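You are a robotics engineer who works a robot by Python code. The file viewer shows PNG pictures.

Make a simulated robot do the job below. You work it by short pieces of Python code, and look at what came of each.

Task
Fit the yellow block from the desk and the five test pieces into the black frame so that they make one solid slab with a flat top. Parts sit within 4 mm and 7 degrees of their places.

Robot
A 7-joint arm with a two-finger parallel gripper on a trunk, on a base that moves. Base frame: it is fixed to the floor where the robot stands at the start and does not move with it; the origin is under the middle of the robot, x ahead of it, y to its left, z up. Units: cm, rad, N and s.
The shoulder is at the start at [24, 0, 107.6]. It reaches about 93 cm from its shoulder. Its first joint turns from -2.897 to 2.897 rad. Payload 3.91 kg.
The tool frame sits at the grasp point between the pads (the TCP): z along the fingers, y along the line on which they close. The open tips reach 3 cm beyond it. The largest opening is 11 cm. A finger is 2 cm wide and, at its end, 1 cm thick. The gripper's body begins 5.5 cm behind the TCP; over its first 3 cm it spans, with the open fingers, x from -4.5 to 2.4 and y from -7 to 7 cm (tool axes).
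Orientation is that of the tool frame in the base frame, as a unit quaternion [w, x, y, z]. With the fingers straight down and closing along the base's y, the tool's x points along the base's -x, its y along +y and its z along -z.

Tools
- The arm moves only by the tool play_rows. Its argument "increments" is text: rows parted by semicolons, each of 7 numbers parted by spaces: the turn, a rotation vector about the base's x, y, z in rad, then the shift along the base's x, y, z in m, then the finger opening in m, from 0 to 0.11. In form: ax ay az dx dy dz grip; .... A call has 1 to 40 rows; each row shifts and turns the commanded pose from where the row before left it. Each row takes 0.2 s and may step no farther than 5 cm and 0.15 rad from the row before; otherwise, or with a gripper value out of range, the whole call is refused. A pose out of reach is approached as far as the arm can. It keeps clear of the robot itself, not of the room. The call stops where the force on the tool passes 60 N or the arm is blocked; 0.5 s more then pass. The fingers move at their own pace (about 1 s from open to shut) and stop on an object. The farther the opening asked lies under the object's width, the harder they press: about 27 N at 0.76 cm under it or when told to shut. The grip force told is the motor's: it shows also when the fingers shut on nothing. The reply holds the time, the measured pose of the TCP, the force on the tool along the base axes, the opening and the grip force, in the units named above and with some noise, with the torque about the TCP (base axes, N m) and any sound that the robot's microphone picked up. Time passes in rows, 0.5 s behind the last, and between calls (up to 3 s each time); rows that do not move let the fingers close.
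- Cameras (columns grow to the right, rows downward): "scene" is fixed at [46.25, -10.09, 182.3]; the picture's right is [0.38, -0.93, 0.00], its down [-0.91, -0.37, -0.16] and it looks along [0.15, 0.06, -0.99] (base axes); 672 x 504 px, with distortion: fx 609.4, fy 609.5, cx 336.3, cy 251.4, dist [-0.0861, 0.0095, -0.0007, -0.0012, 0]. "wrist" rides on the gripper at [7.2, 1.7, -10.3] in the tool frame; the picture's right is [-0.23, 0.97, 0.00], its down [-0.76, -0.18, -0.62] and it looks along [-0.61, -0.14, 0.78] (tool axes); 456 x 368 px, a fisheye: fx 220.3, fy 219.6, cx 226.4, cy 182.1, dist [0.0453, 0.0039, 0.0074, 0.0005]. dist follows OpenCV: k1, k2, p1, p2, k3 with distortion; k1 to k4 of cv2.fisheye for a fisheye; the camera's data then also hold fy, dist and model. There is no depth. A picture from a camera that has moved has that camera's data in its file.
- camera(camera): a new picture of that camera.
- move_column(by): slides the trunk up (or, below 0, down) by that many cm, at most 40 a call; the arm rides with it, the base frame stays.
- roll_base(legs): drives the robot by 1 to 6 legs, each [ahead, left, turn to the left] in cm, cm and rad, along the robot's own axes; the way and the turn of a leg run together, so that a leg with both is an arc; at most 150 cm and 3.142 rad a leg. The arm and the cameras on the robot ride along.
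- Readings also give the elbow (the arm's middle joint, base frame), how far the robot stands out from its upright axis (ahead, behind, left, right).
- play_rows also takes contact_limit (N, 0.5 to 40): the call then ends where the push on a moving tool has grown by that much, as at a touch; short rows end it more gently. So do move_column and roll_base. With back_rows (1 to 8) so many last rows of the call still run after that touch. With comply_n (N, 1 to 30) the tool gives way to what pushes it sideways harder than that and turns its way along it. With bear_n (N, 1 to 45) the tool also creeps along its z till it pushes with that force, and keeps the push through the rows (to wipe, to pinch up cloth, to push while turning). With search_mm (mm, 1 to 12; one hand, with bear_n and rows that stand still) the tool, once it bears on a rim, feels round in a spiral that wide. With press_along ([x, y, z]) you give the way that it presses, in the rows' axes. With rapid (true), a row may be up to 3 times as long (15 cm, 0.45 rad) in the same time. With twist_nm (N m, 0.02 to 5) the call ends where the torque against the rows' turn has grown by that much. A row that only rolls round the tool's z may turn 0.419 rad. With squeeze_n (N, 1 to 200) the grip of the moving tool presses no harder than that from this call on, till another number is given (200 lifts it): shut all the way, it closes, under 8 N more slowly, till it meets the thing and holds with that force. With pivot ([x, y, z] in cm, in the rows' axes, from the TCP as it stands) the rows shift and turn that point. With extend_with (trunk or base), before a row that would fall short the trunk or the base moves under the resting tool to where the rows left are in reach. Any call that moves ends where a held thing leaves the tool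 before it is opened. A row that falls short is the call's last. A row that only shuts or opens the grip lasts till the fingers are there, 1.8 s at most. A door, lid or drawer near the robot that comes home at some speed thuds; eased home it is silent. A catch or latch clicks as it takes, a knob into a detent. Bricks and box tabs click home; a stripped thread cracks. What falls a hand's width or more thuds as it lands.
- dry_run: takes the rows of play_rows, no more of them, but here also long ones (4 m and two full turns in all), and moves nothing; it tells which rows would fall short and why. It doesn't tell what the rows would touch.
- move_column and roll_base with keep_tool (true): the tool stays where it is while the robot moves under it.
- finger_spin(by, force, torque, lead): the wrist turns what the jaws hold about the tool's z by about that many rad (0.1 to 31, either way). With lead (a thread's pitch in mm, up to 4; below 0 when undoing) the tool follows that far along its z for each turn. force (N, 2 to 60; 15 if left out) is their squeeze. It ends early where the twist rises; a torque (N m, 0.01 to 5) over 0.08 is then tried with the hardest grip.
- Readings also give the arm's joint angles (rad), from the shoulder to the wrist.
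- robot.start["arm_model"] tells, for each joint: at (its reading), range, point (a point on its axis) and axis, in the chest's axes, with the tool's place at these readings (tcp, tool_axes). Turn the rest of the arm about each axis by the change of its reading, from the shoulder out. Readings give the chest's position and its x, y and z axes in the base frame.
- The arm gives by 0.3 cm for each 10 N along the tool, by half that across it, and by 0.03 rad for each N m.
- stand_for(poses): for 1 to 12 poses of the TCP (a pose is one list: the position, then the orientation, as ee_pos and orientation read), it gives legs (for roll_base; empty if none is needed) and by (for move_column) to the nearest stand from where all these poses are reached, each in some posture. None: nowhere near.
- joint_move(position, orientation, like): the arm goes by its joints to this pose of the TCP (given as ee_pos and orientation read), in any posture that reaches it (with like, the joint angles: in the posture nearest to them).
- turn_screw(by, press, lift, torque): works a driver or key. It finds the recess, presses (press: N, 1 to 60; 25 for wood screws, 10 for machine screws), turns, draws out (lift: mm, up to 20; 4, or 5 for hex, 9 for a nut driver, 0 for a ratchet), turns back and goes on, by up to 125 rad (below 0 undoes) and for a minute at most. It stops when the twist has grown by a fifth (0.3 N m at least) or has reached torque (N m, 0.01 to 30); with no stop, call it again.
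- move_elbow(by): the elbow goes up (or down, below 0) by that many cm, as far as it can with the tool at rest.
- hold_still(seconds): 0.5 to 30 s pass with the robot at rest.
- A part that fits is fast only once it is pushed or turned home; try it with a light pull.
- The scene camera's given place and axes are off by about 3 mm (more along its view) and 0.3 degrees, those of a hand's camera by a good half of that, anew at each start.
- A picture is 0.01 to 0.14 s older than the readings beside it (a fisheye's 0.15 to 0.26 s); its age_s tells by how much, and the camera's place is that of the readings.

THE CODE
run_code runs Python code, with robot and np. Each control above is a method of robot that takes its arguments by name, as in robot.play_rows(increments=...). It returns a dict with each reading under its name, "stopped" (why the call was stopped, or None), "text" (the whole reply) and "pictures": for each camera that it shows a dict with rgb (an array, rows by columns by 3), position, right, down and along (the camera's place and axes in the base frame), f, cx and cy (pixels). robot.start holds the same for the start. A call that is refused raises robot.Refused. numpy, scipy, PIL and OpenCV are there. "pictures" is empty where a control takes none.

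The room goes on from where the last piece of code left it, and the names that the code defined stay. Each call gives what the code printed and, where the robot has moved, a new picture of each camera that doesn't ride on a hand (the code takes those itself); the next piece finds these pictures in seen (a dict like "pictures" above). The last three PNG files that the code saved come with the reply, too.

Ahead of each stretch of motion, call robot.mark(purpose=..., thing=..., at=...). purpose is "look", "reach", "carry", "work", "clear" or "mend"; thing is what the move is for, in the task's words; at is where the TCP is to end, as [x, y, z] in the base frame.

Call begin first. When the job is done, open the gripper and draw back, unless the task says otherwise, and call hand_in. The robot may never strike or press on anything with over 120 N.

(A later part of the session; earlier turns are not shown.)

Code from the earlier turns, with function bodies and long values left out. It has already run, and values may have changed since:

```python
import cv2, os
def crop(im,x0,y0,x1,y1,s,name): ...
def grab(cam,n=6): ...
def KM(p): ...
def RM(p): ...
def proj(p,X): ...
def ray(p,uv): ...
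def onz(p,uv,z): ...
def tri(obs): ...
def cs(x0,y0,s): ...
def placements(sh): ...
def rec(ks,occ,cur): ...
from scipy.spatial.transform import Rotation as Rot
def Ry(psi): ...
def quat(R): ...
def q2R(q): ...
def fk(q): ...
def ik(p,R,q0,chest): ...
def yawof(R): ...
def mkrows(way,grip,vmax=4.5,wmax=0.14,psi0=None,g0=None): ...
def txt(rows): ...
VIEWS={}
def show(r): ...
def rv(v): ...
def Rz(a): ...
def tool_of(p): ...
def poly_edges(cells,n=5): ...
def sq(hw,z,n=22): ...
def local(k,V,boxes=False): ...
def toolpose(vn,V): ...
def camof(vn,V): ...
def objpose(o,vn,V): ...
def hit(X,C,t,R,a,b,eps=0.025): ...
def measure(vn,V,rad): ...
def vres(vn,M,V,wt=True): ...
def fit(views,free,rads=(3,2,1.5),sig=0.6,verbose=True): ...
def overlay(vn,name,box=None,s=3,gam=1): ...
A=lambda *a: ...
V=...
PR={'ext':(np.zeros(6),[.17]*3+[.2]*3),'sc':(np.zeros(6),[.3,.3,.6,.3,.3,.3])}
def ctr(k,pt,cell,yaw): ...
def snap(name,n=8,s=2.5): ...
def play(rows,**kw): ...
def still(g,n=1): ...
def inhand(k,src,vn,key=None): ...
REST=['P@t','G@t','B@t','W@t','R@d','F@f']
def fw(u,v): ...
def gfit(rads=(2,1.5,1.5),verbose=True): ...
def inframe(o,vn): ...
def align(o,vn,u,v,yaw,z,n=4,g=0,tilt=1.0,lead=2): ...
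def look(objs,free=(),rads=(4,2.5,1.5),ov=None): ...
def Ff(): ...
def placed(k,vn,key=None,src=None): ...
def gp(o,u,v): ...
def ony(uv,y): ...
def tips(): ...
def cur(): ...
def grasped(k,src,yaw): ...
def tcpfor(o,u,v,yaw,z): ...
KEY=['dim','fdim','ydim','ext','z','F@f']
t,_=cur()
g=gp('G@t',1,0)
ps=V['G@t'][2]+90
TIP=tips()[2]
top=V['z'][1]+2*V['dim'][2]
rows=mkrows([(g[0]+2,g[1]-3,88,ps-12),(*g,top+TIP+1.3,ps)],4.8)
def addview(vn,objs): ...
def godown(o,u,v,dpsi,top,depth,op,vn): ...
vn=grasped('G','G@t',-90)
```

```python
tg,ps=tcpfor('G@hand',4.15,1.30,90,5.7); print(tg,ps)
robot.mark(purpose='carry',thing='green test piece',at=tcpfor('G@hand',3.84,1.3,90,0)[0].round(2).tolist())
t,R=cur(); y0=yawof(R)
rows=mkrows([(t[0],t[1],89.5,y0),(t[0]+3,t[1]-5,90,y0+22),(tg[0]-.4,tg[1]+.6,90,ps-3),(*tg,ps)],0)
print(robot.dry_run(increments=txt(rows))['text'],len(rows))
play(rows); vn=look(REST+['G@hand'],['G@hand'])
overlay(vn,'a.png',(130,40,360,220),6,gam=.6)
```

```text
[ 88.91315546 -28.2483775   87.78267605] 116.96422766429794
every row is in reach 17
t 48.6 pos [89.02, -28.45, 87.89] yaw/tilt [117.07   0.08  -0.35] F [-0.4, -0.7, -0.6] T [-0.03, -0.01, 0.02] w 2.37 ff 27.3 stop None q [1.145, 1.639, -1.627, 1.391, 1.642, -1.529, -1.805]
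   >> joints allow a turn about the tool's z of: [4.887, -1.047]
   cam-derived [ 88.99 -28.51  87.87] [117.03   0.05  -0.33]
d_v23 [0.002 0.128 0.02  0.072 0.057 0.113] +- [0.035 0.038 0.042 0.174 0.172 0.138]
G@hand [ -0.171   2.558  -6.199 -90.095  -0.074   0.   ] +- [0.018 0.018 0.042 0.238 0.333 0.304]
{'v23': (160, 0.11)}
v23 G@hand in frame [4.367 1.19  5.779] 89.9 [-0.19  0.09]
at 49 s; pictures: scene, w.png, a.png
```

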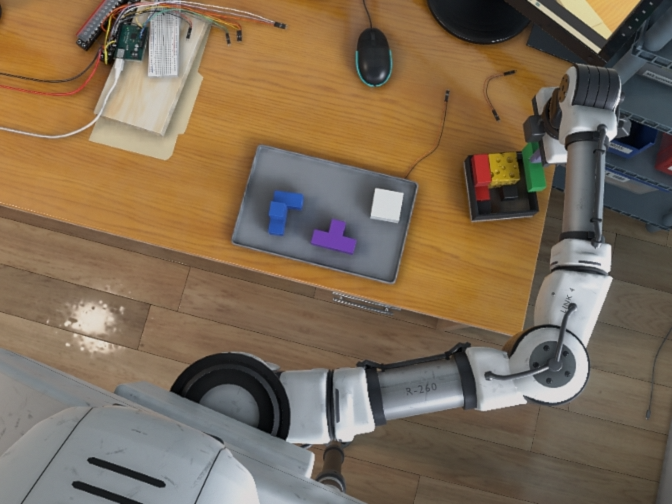

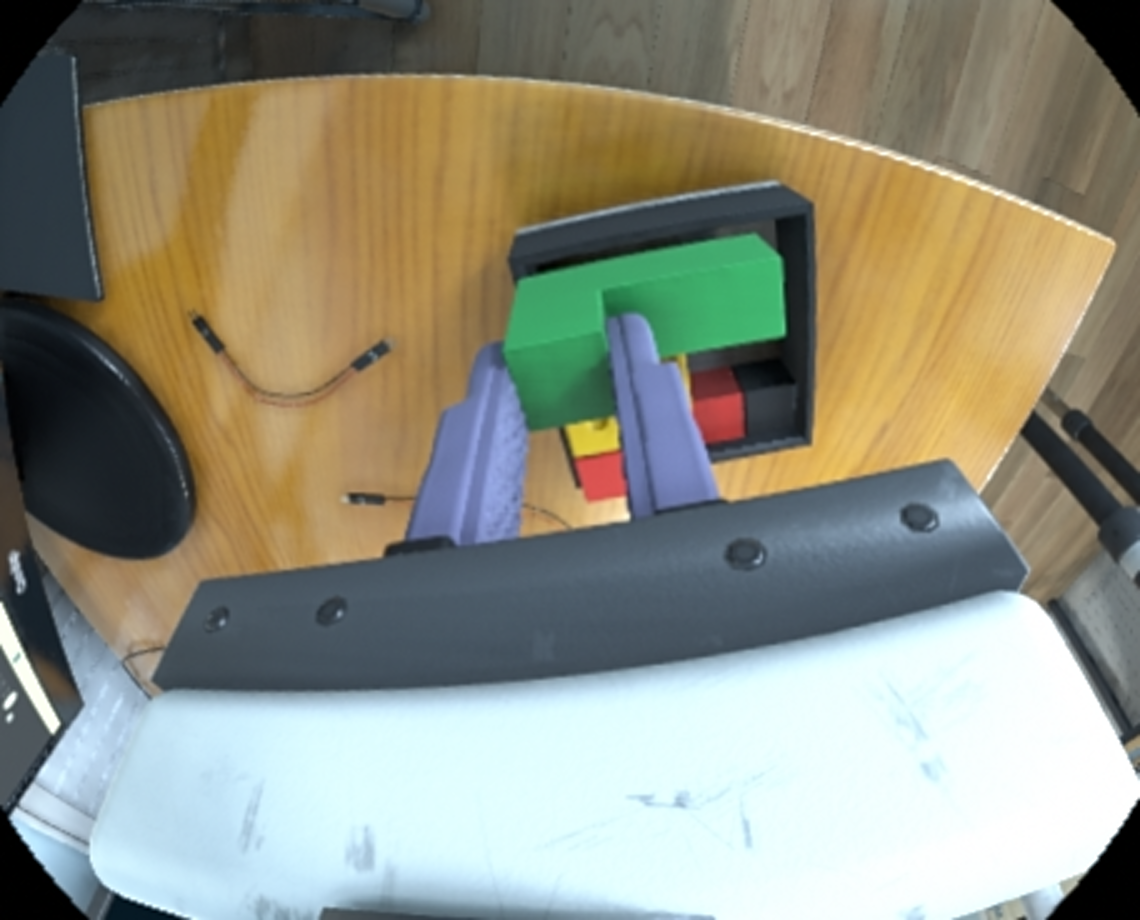

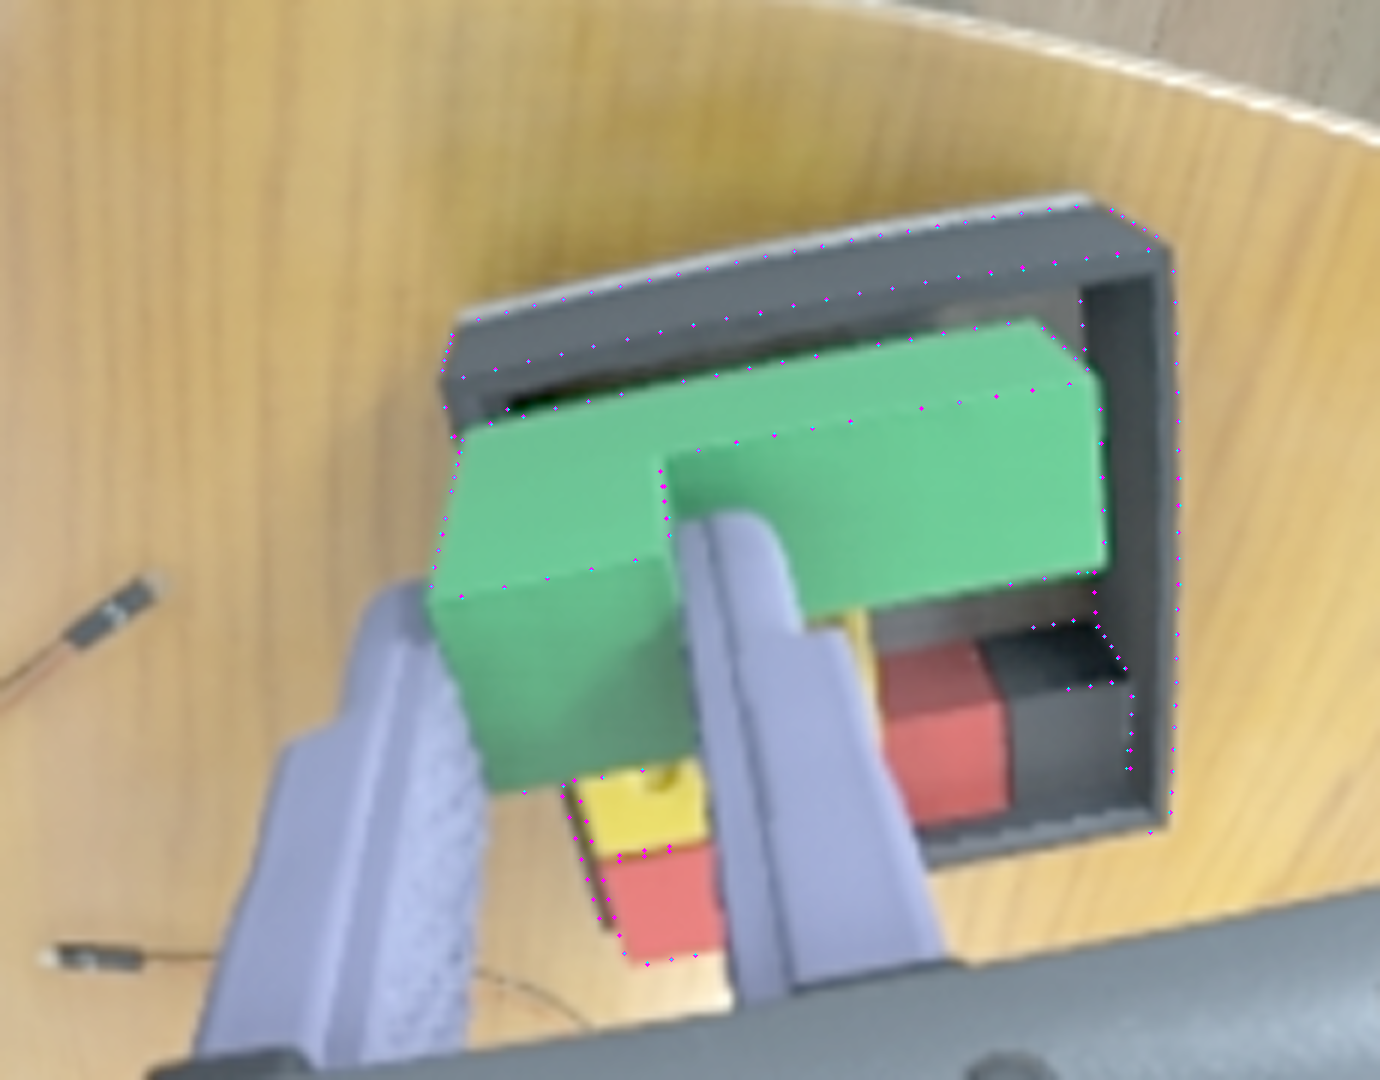

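```python
play(align('G@hand',vn,3.86,1.30,90,3.55,n=5,tilt=0,lead=5),contact_limit=4)
vn=look(REST+['G@hand']); print(Ff())
gfit(verbose=KEY+['G@hand']); print(inframe('G@hand',vn),inframe('Y@f2',vn))
```

```text
shift [-0.14  0.5  -2.23] turn [0.  0.  0.1]
t 50.0 pos [88.91, -27.78, 85.72] yaw/tilt [116.91   0.08  -0.35] F [0.0, 0.7, -0.3] T [-0.02, 0.02, 0.0] w 2.37 ff 26.7 stop None q [1.145, 1.606, -1.644, 1.408, 1.613, -1.508, -1.784]
   >> joints allow a turn about the tool's z of: [4.712, -1.222]
   cam-derived [ 88.93 -27.84  85.75] [116.94   0.06  -0.35]
d_v24 [-0.046  0.075 -0.055  0.091  0.089  0.023] +- [0.026 0.029 0.037 0.163 0.166 0.122]
{'v24': (170, 0.11)}
v24 G@hand in frame [3.787 1.413 3.653] 89.78 [-0.17  0.14]
[-0.6  0.3 -0.3]
dim [2.553 0.053 2.481] +- [0.005 0.004 0.008]
ydim [4.94  4.945 4.969] +- [0.017 0.02  0.031]
z [75.212 75.696 75.92 ] +- [0.095 0.093 0.093]
ext [-0.265 -0.01  -0.026 -0.006 -0.049  0.163] +- [0.037 0.029 0.088 0.064 0.067 0.093]
fdim [5.58  5.132 3.27  2.452 2.384] +- [0.009 0.009 0.016 0.011 0.02 ]
F@f [ 83.707 -26.447 -62.909] +- [0.035 0.033 0.086]
G@hand [ -0.162   2.546  -6.164 -90.006  -0.091   0.014] +- [0.035 0.025 0.088 0.188 0.264 0.232]
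{'v0': (207, 0.21), 'v1': (420, 0.2), 'v3': (394, 0.25), 'v4': (418, 0.19), 's0': (521, 0.15), 'v5': (307, 0.24), 'v6': (239, 0.11), 'v7': (230, 0.17), 'v8': (198, 0.16), 'v9': (199, 0.18), 'v10': (255, 0.16), 'v11': (90, 0.2), 'v12': (70, 0.23), 'v14': (77, 0.2), 'v15': (53, 0.21), 'v16': (135, 0.14), 'v17': (148, 0.12), 'v18': (144, 0.12), 'v19': (77, 0.17), 'v20': (192, 0.18), 'v21': (324, 0.21), 'v22': (321, 0.22), 'v23': (161, 0.13), 'v24': (169, 0.11)}
(array([3.79135281, 1.42770655, 3.65678631]), np.float64(89.873850677743), array([-0.18897764,  0.12892718])) (array([0.01644018, 2.54956719, 0.        ]), np.float64(-0.20217015557060186), array([0., 0.]))
at 50 s; pictures: scene, w.png
```

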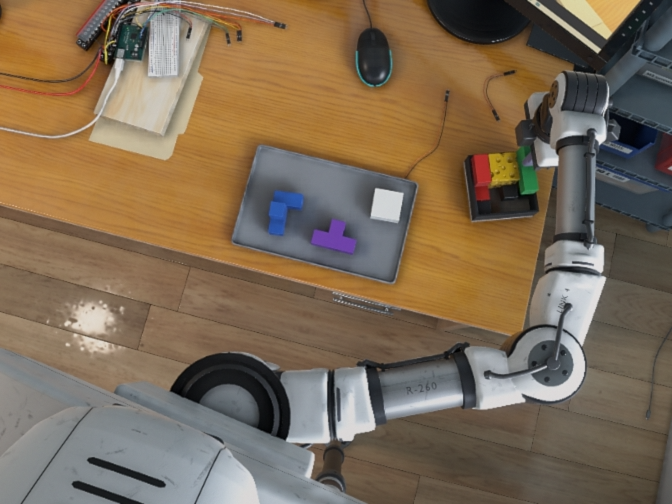

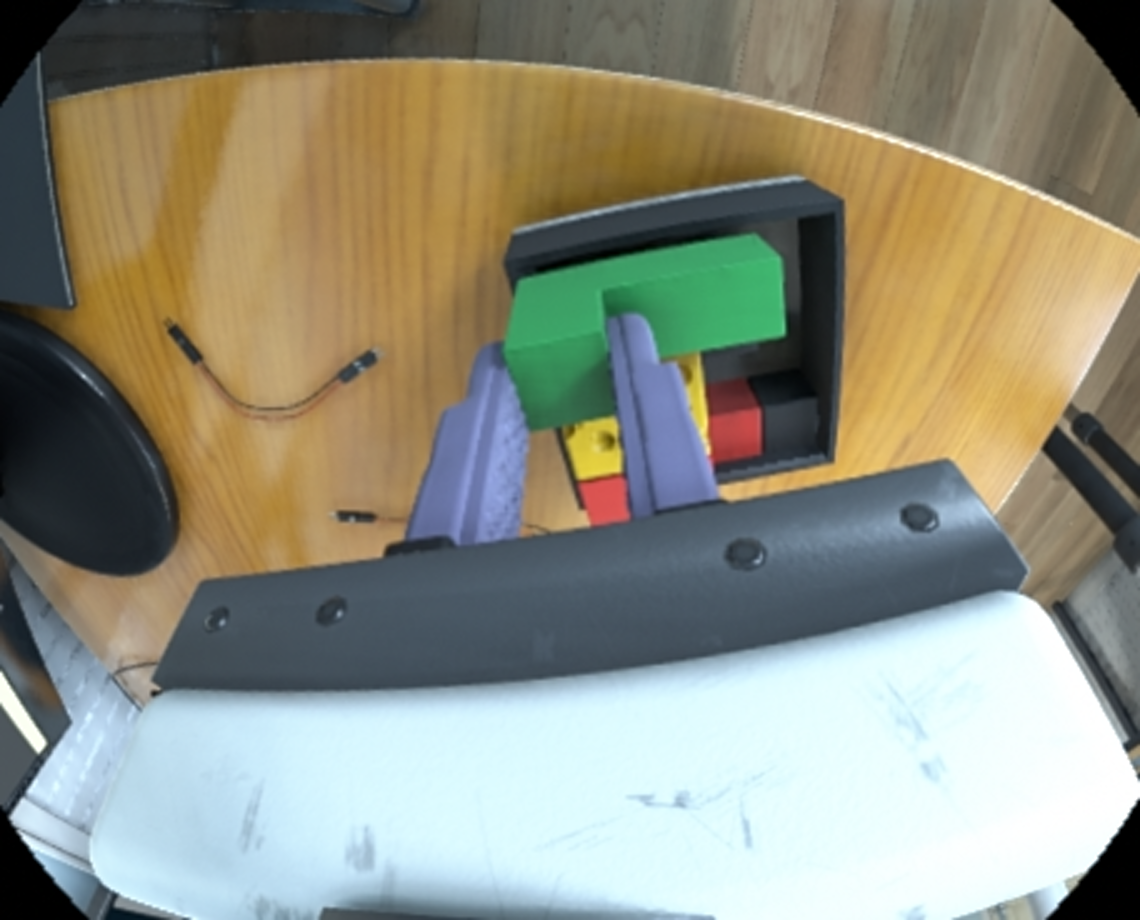

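```python
play(align('G@hand',vn,3.85,1.33,89.95,-0.2,n=8,tilt=0,lead=1),contact_limit=5)
vn=look(REST+['G@hand']); print(Ff())
```

```text
shift [-0.06 -0.09 -3.86] turn [ 0.   -0.    0.08]
t 52.4 pos [88.76, -27.95, 81.97] yaw/tilt [116.91   0.18  -0.29] F [-1.0, -0.1, 0.6] T [0.01, -0.01, -0.02] w 2.37 ff 27.5 stop stopped in row 8: the force on the tool changed by as much as was asked; the commanded pose now lies on the row's line, as far along as the tool got q [1.143, 1.555, -1.684, 1.401, 1.571, -1.459, -1.785]
   >> joints allow a turn about the tool's z of: [4.712, -1.047]
   >> stopped in row 8: the force on the tool changed by as much as was asked; the commanded pose now lies on the row's line, as far along as the tool got
   cam-derived [ 88.71 -27.95  82.02] [116.96   0.14  -0.29]
d_v25 [ 0.146  0.03  -0.038  0.058  0.054 -0.031] +- [0.021 0.022 0.034 0.172 0.166 0.13 ]
{'v25': (110, 0.11)}
v25 G@hand in frame [ 3.813  1.299 -0.045] 89.87 [-0.15  0.16]
[-0.4 -0.9  0.6]
at 52 s; pictures: scene, w.png
```

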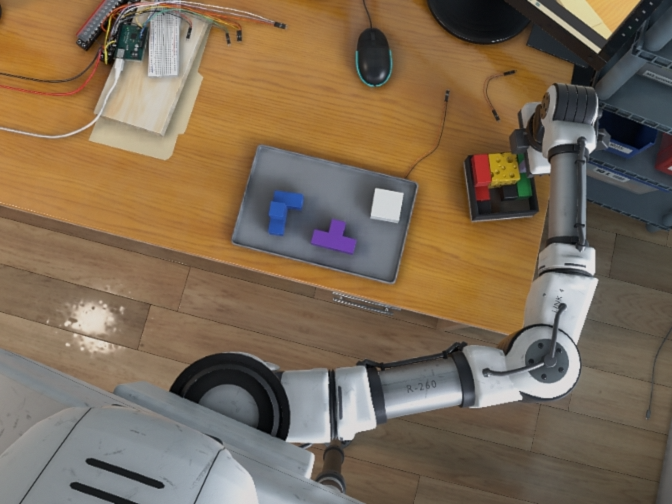

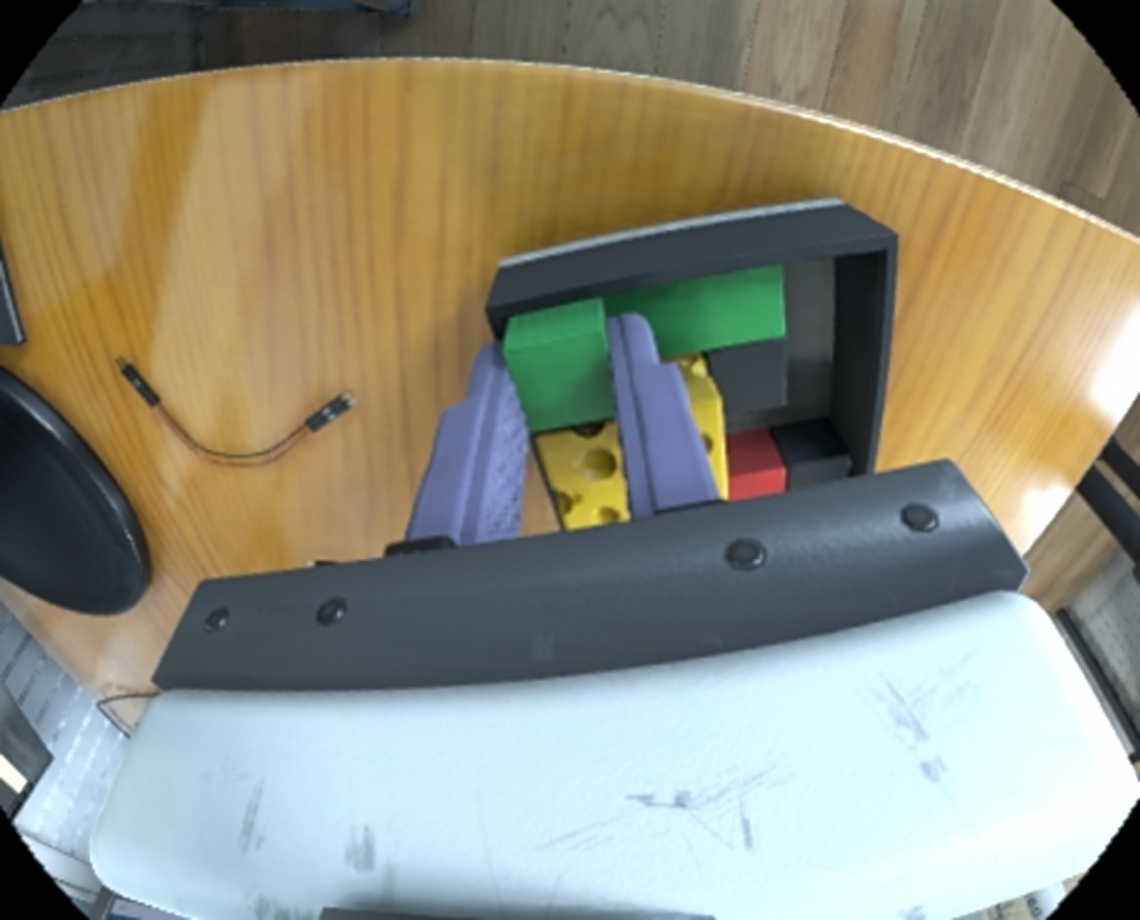

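```python
REST.append(placed('G',vn))
t,_=cur()
robot.mark(purpose='clear',thing='green test piece',at=[round(t[0],1),round(t[1],1),round(t[2]+4.5,1)])
play(still(3.8)+[[0,0,0,0,0,d/100,.038] for d in (1,2,1.5)])
vn=look(REST,['G@f']); os.replace('w.png','a.png'); print(inframe('G@f',vn))
g=gp('B@t',-.5,0); ps=V['B@t'][2]+90; TIP=tips()[2]; top=V['z'][1]+2*V['dim'][2]
robot.mark(purpose='reach',thing='blue test piece',at=[*g.round(2).tolist(),round(top-1.25+TIP,2)])
rows=mkrows([(g[0]+5,g[1]-6,88.5,ps+16),(*g,top+TIP+1.3,ps)],4.8)
print(robot.dry_run(increments=txt(rows))['text'],len(rows))
play(rows); vn=look(REST); overlay(vn,'w.png',None,3)
```

```text
t 54.1 pos [88.72, -27.91, 86.51] yaw/tilt [117.48   0.02  -0.26] F [0.0, 0.3, 1.1] T [-0.05, -0.03, -0.02] w 3.88 ff 0.1 stop None q [1.154, 1.602, -1.623, 1.417, 1.604, -1.525, -1.791]
   >> joints allow a turn about the tool's z of: [4.712, -1.222]
   cam-derived [ 88.77 -27.95  86.58] [117.43   0.03  -0.31]
d_v26 [-0.121  0.135 -0.322  0.086 -0.065  0.043] +- [0.028 0.032 0.035 0.171 0.168 0.138]
G@f [ 86.598 -29.279  26.802] +- [0.023 0.042 0.719]
{'v26': (118, 0.11)}
(array([3.8375087, 1.2841536, 0.       ]), np.float64(89.71060871391768), array([0., 0.]))
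every row is in reach 16
t 57.7 pos [64.36, 8.42, 84.57] yaw/tilt [14.02 -0.36 -0.07] F [-0.2, 0.7, 0.1] T [-0.04, 0.01, 0.0] w 4.77 ff 0.0 stop None q [0.862, 1.651, -1.691, 2.456, 1.52, -1.435, 1.344]
   >> joints allow a turn about the tool's z of: [1.571, -4.363]
   cam-derived [64.3   8.43 84.56] [14.07 -0.37 -0.11]
d_v27 [ 0.293 -0.201  0.146 -0.147  0.012  0.7  ] +- [0.019 0.013 0.028 0.08  0.114 0.036]
{'v27': (410, 0.24)}
at 58 s; pictures: scene, a.png, w.png
```

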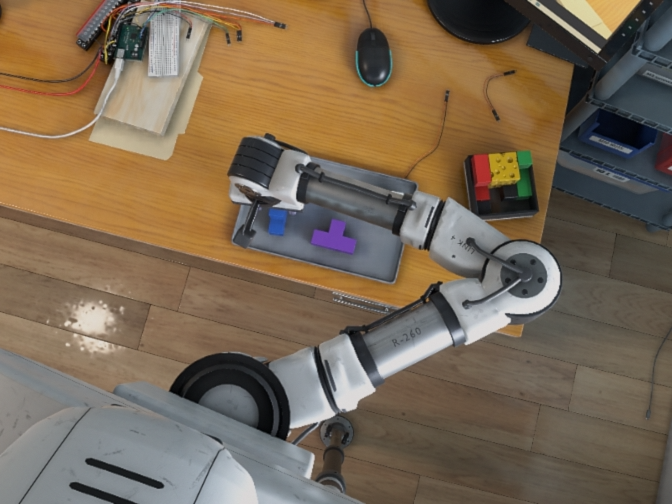

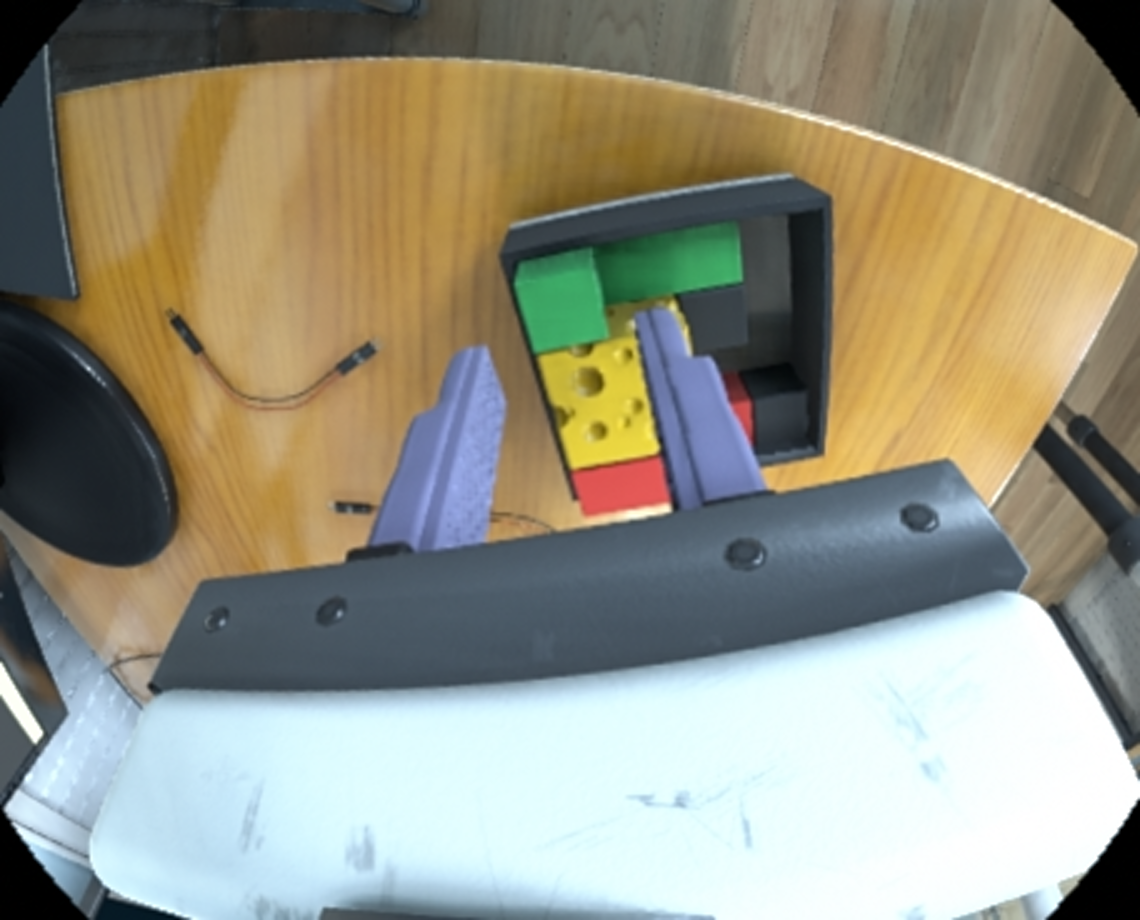

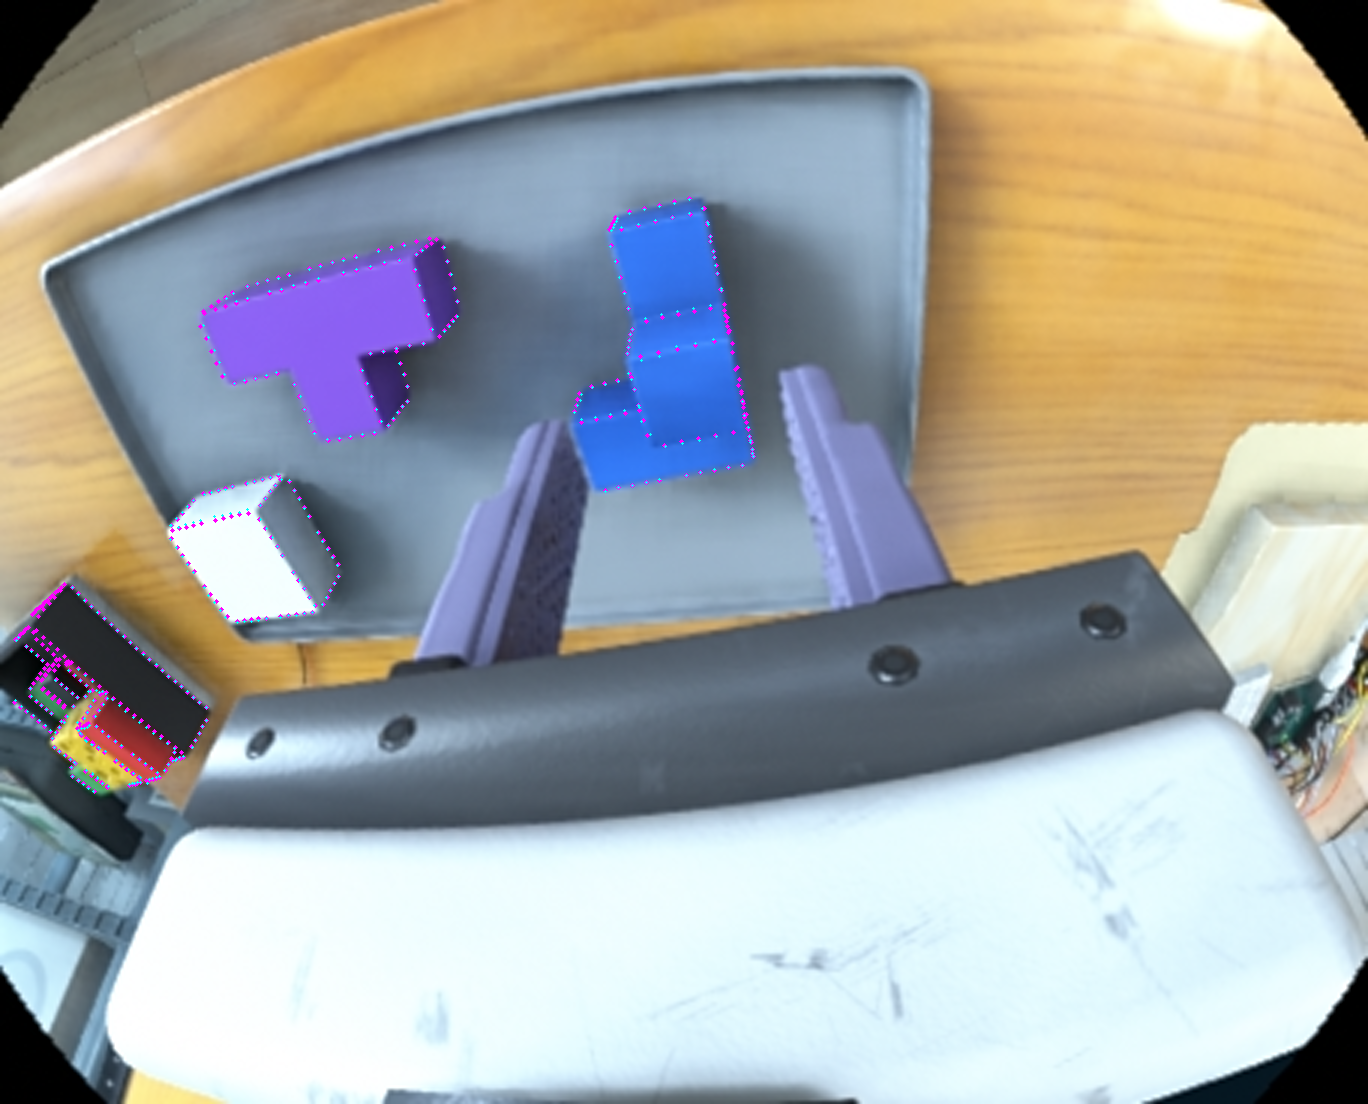

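```python
gfit(verbose=KEY+['B@t'])
godown('B@t',-.5,0,90,V['z'][1]+2*V['dim'][2],1.2,4.8,vn)
REST.remove('B@t'); vn=grasped('B','B@t',-90); print('depth',2*V['dim'][2]+V['B@hand'][2]+tips()[2])
```

```text
dim [2.553 0.051 2.477] +- [0.004 0.003 0.007]
ydim [4.943 4.95  4.958] +- [0.017 0.019 0.026]
z [75.21 75.69 75.91] +- [0.094 0.092 0.092]
ext [-0.27  -0.013 -0.025  0.014 -0.038  0.13 ] +- [0.035 0.028 0.088 0.06  0.064 0.088]
fdim [5.584 5.137 3.275 2.456 2.388] +- [0.008 0.009 0.014 0.01  0.018]
B@t [ 64.558   7.194 -75.946] +- [0.042 0.041 0.157]
F@f [ 83.704 -26.454 -62.9  ] +- [0.03  0.029 0.081]
{'v0': (208, 0.21), 'v1': (421, 0.2), 'v3': (394, 0.25), 'v4': (417, 0.19), 's0': (521, 0.15), 'v5': (306, 0.24), 'v6': (239, 0.11), 'v7': (230, 0.17), 'v8': (197, 0.15), 'v9': (199, 0.18), 'v10': (256, 0.17), 'v11': (90, 0.21), 'v12': (70, 0.25), 'v14': (77, 0.21), 'v15': (53, 0.21), 'v16': (135, 0.16), 'v17': (148, 0.11), 'v18': (144, 0.12), 'v19': (77, 0.17), 'v20': (192, 0.17), 'v21': (324, 0.21), 'v22': (323, 0.22), 'v23': (161, 0.12), 'v24': (173, 0.11), 'v25': (109, 0.11), 'v26': (116, 0.11), 'v27': (406, 0.22)}
d [-0.27  0.17 -2.58] -0.74
t 59.3 pos [63.97, 8.76, 81.94] yaw/tilt [13.21 -0.48 -0.17] F [-0.4, -0.4, 0.4] T [-0.03, 0.02, -0.02] w 2.37 ff 27.1 stop None q [0.848, 1.614, -1.768, 2.452, 1.438, -1.415, 1.381]
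   >> joints allow a turn about the tool's z of: [1.571, -4.363]
   cam-derived [63.98  8.74 81.94] [13.13 -0.44 -0.18]
d_v28 [ 0.008 -0.063  0.039 -0.008  0.103 -0.005] +- [0.023 0.031 0.052 0.102 0.131 0.051]
B@hand [  0.256  -1.335  -6.347 -90.013   0.057   0.277] +- [0.029 0.035 0.051 0.453 0.482 0.301]
{'v28': (309, 0.22)}
depth 1.2825887919356735
at 59 s; pictures: scene, w.png, a.png
```

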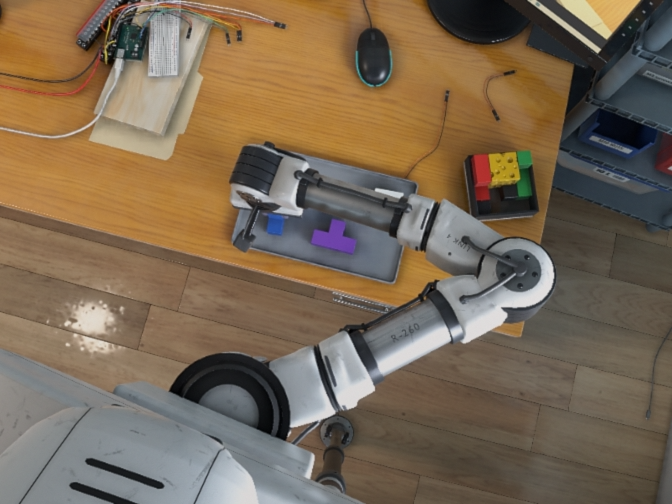

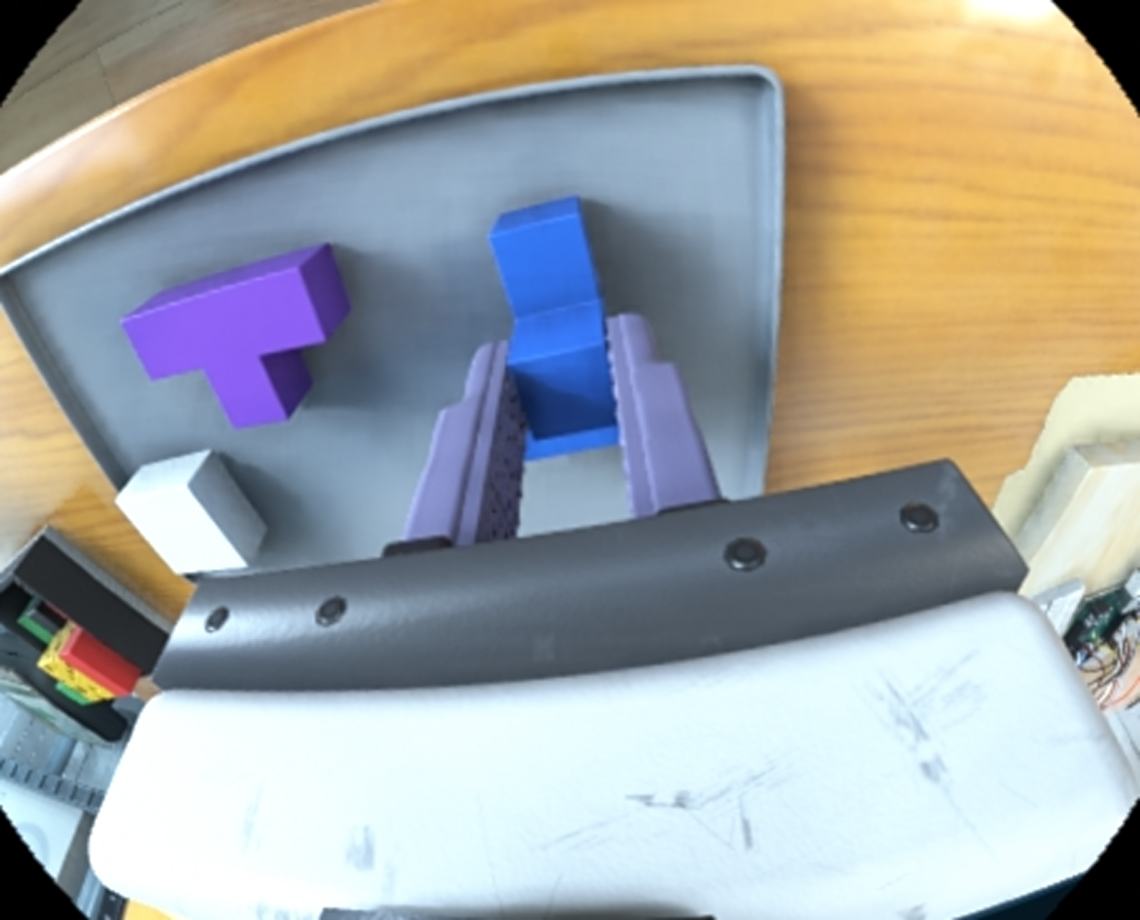

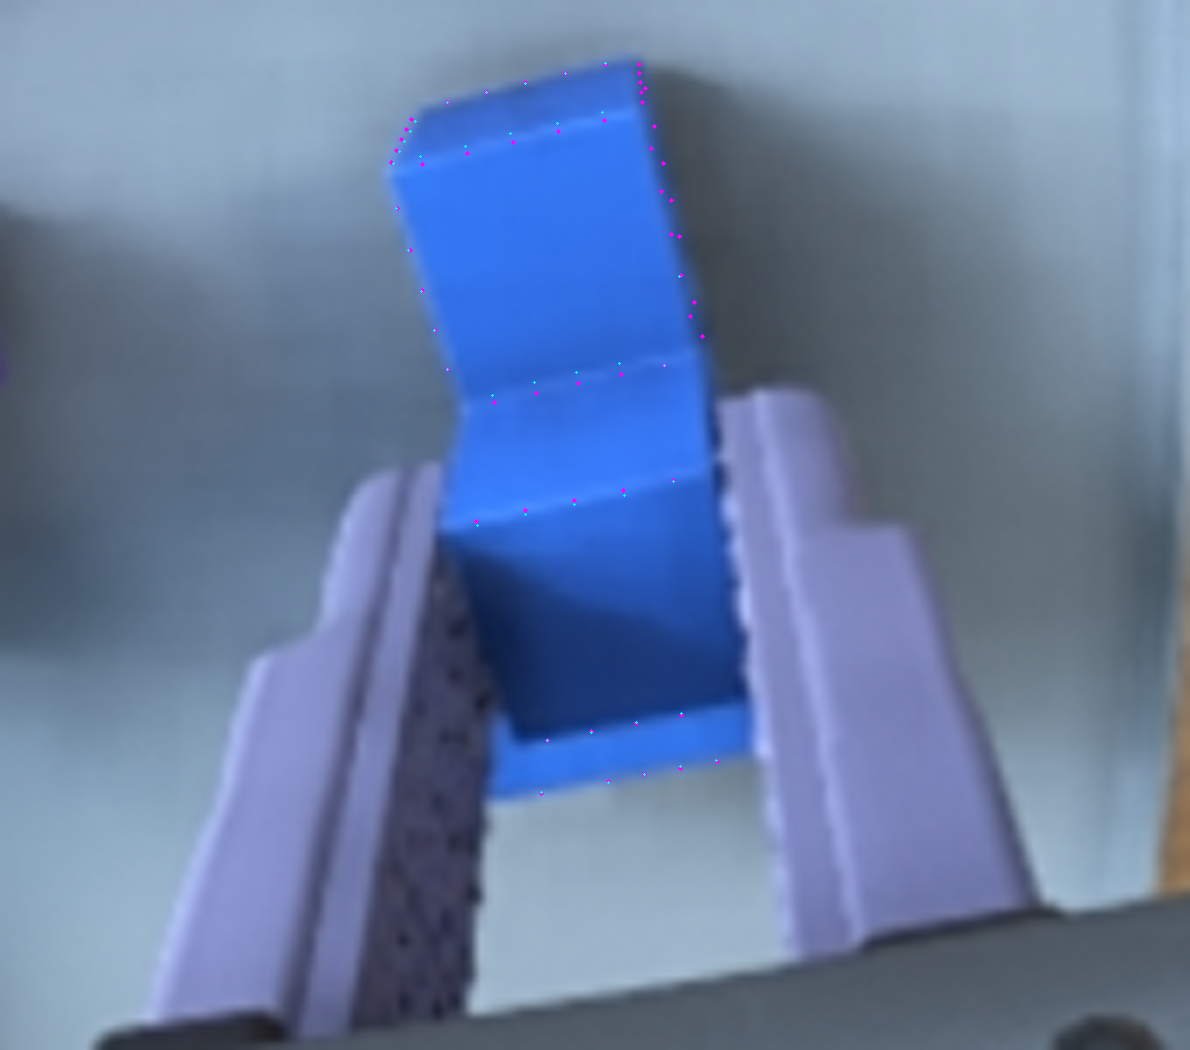

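```python
tg,ps=tcpfor('B@hand',1.30,-2.9,90,5.6); print(tg,ps)
robot.mark(purpose='carry',thing='blue test piece',at=tcpfor('B@hand',1.3,-2.58,90,0)[0].round(2).tolist())
t,R=cur(); y0=yawof(R)
rows=mkrows([(t[0],t[1],89.5,y0),(t[0]+3,t[1]-6,90,y0+18),(tg[0]-.4,tg[1]+.8,90,ps-3),(*tg,ps)],0)
print(robot.dry_run(increments=txt(rows))['text'],len(rows))
play(rows); vn=look(REST+['B@hand'],['B@hand'])
overlay(vn,'a.png',(90,40,320,220),6,gam=.6)
```

```text
[ 80.64330304 -29.76836868  87.85664202] 117.1127810923146
every row is in reach 17
t 63.2 pos [80.33, -30.07, 87.55] yaw/tilt [117.23   0.12  -0.2 ] F [-0.8, -0.3, -1.0] T [0.03, 0.02, 0.0] w 2.37 ff 27.3 stop None q [1.395, 1.587, -1.562, 1.688, 1.585, -1.58, -1.756]
   >> joints allow a turn about the tool's z of: [4.712, -1.222]
   cam-derived [ 80.38 -30.04  87.57] [117.21   0.13  -0.19]
d_v29 [-0.097 -0.027  0.12  -0.024 -0.043 -0.238] +- [0.038 0.04  0.068 0.169 0.178 0.149]
B@hand [  0.243  -1.301  -6.341 -89.99   -0.011   0.323] +- [0.027 0.033 0.049 0.443 0.466 0.288]
{'v29': (163, 0.18)}
v29 B@hand in frame [ 1.428 -3.341  5.445] 89.85 [-0.47  0.17]
at 63 s; pictures: scene, w.png, a.png
```

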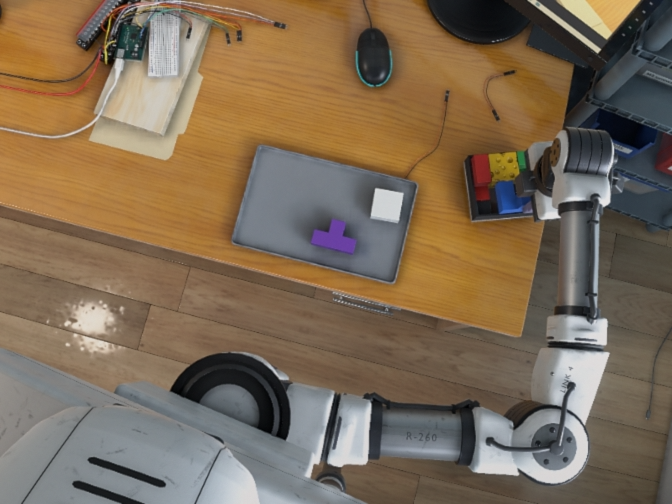

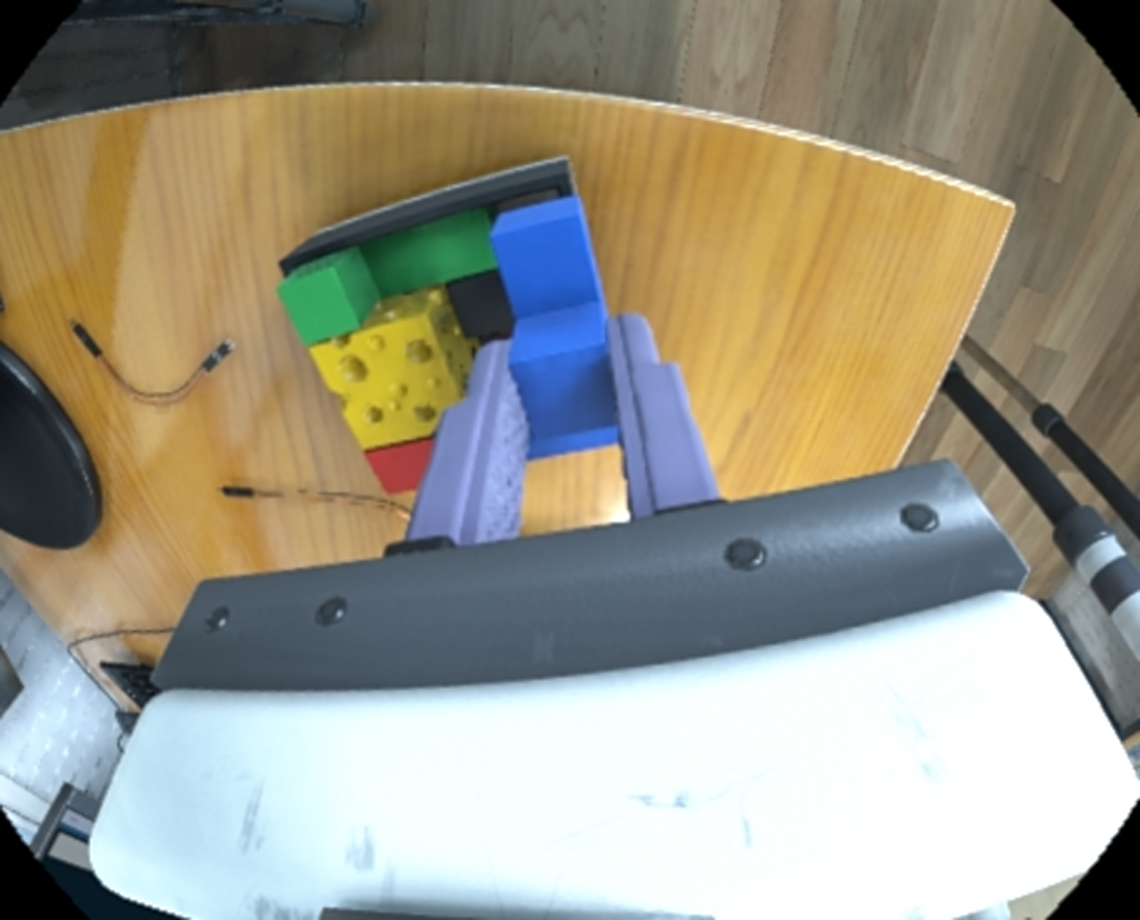

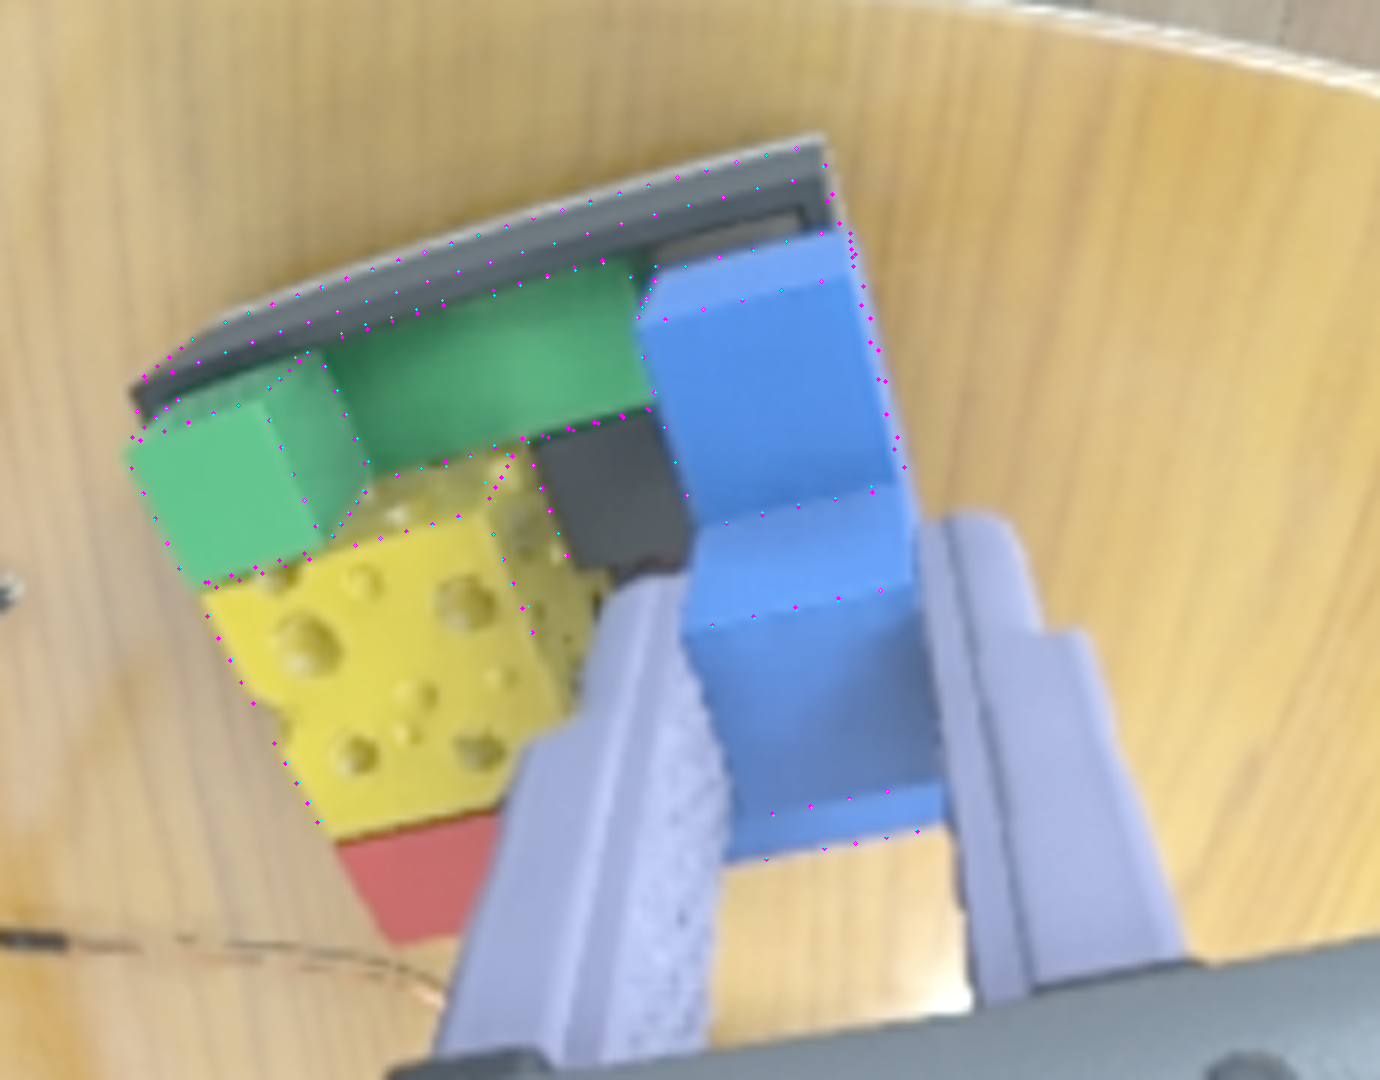

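```python
m=PR['B@hand'][0].copy(); m[1]=-1.277; m[5]=.3; PR['B@hand']=(m,[.4,.03,.15,.2,.2,.4])
gfit(verbose=['B@hand']); print(inframe('B@hand',vn))
play(align('B@hand',vn,1.32,-2.68,90,3.55,n=5,tilt=.6,lead=4),contact_limit=4)
vn=look(REST+['B@hand']); print(Ff())
gfit(verbose=['B@hand']); print(inframe('B@hand',vn)); 
for o in ('Y@f2','R@f','G@f'): print(o,inframe(o,vn)[:2])
overlay(vn,'a.png',(90,40,320,220),6,gam=.6)
```

```text
B@hand [  0.243  -1.289  -6.321 -89.975   0.03    0.469] +- [0.034 0.021 0.08  0.189 0.193 0.219]
{'v0': (208, 0.2), 'v1': (421, 0.19), 'v3': (394, 0.25), 'v4': (418, 0.2), 's0': (522, 0.15), 'v5': (306, 0.24), 'v6': (240, 0.12), 'v7': (230, 0.18), 'v8': (197, 0.17), 'v9': (199, 0.18), 'v10': (258, 0.17), 'v11': (90, 0.21), 'v12': (69, 0.24), 'v14': (77, 0.22), 'v15': (53, 0.22), 'v16': (135, 0.17), 'v17': (147, 0.12), 'v18': (144, 0.12), 'v19': (78, 0.17), 'v20': (192, 0.18), 'v21': (324, 0.2), 'v22': (330, 0.23), 'v23': (171, 0.12), 'v24': (178, 0.11), 'v25': (112, 0.11), 'v26': (131, 0.11), 'v27': (406, 0.22), 'v28': (308, 0.2), 'v29': (162, 0.17)}
(array([ 1.42705503, -3.34769131,  5.44495006]), np.float64(89.8778023608804), array([-0.60962078,  0.20992189]))
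shift [ 0.55  0.36 -1.9 ] turn [0.38 0.05 0.12]
t 64.5 pos [81.26, -29.69, 85.9] yaw/tilt [117.23   0.17   0.37] F [-0.5, -0.3, -0.6] T [0.0, -0.02, 0.01] w 2.37 ff 26.9 stop None q [1.37, 1.559, -1.58, 1.663, 1.564, -1.566, -1.756]
   >> joints allow a turn about the tool's z of: [4.712, -1.222]
   cam-derived [ 81.28 -29.72  85.96] [117.2    0.22   0.33]
d_v30 [-0.045  0.16   0.137  0.023 -0.067  0.008] +- [0.026 0.027 0.033 0.161 0.168 0.132]
{'v30': (180, 0.16)}
v30 B@hand in frame [ 1.402 -2.327  3.927] 90.11 [-0.11  0.07]
[ 0.  -0.6 -0.6]
B@hand [  0.244  -1.289  -6.316 -89.963   0.029   0.462] +- [0.032 0.02  0.078 0.185 0.191 0.191]
{'v0': (207, 0.21), 'v1': (421, 0.19), 'v3': (394, 0.25), 'v4': (418, 0.2), 's0': (522, 0.15), 'v5': (306, 0.24), 'v6': (240, 0.12), 'v7': (230, 0.18), 'v8': (197, 0.17), 'v9': (199, 0.18), 'v10': (257, 0.17), 'v11': (90, 0.21), 'v12': (69, 0.24), 'v14': (77, 0.22), 'v15': (53, 0.22), 'v16': (135, 0.17), 'v17': (147, 0.11), 'v18': (144, 0.13), 'v19': (79, 0.18), 'v20': (193, 0.18), 'v21': (322, 0.19), 'v22': (331, 0.23), 'v23': (172, 0.12), 'v24': (179, 0.11), 'v25': (113, 0.11), 'v26': (126, 0.1), 'v27': (405, 0.22), 'v28': (307, 0.2), 'v29': (163, 0.15), 'v30': (176, 0.15)}
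(array([ 1.40749   , -2.32914772,  3.93208631]), np.float64(90.12132759479185), array([-0.08550402,  0.07366115]))
Y@f2 (array([0.02939445, 2.55071567, 0.        ]), np.float64(0.28787831253324814))
R@f (array([-3.78479182,  1.2709365 ,  0.        ]), np.float64(179.7635708292378))
G@f (array([3.84194917, 1.28584968, 0.        ]), np.float64(89.89895894165085))
at 65 s; pictures: scene, w.png, a.png
```

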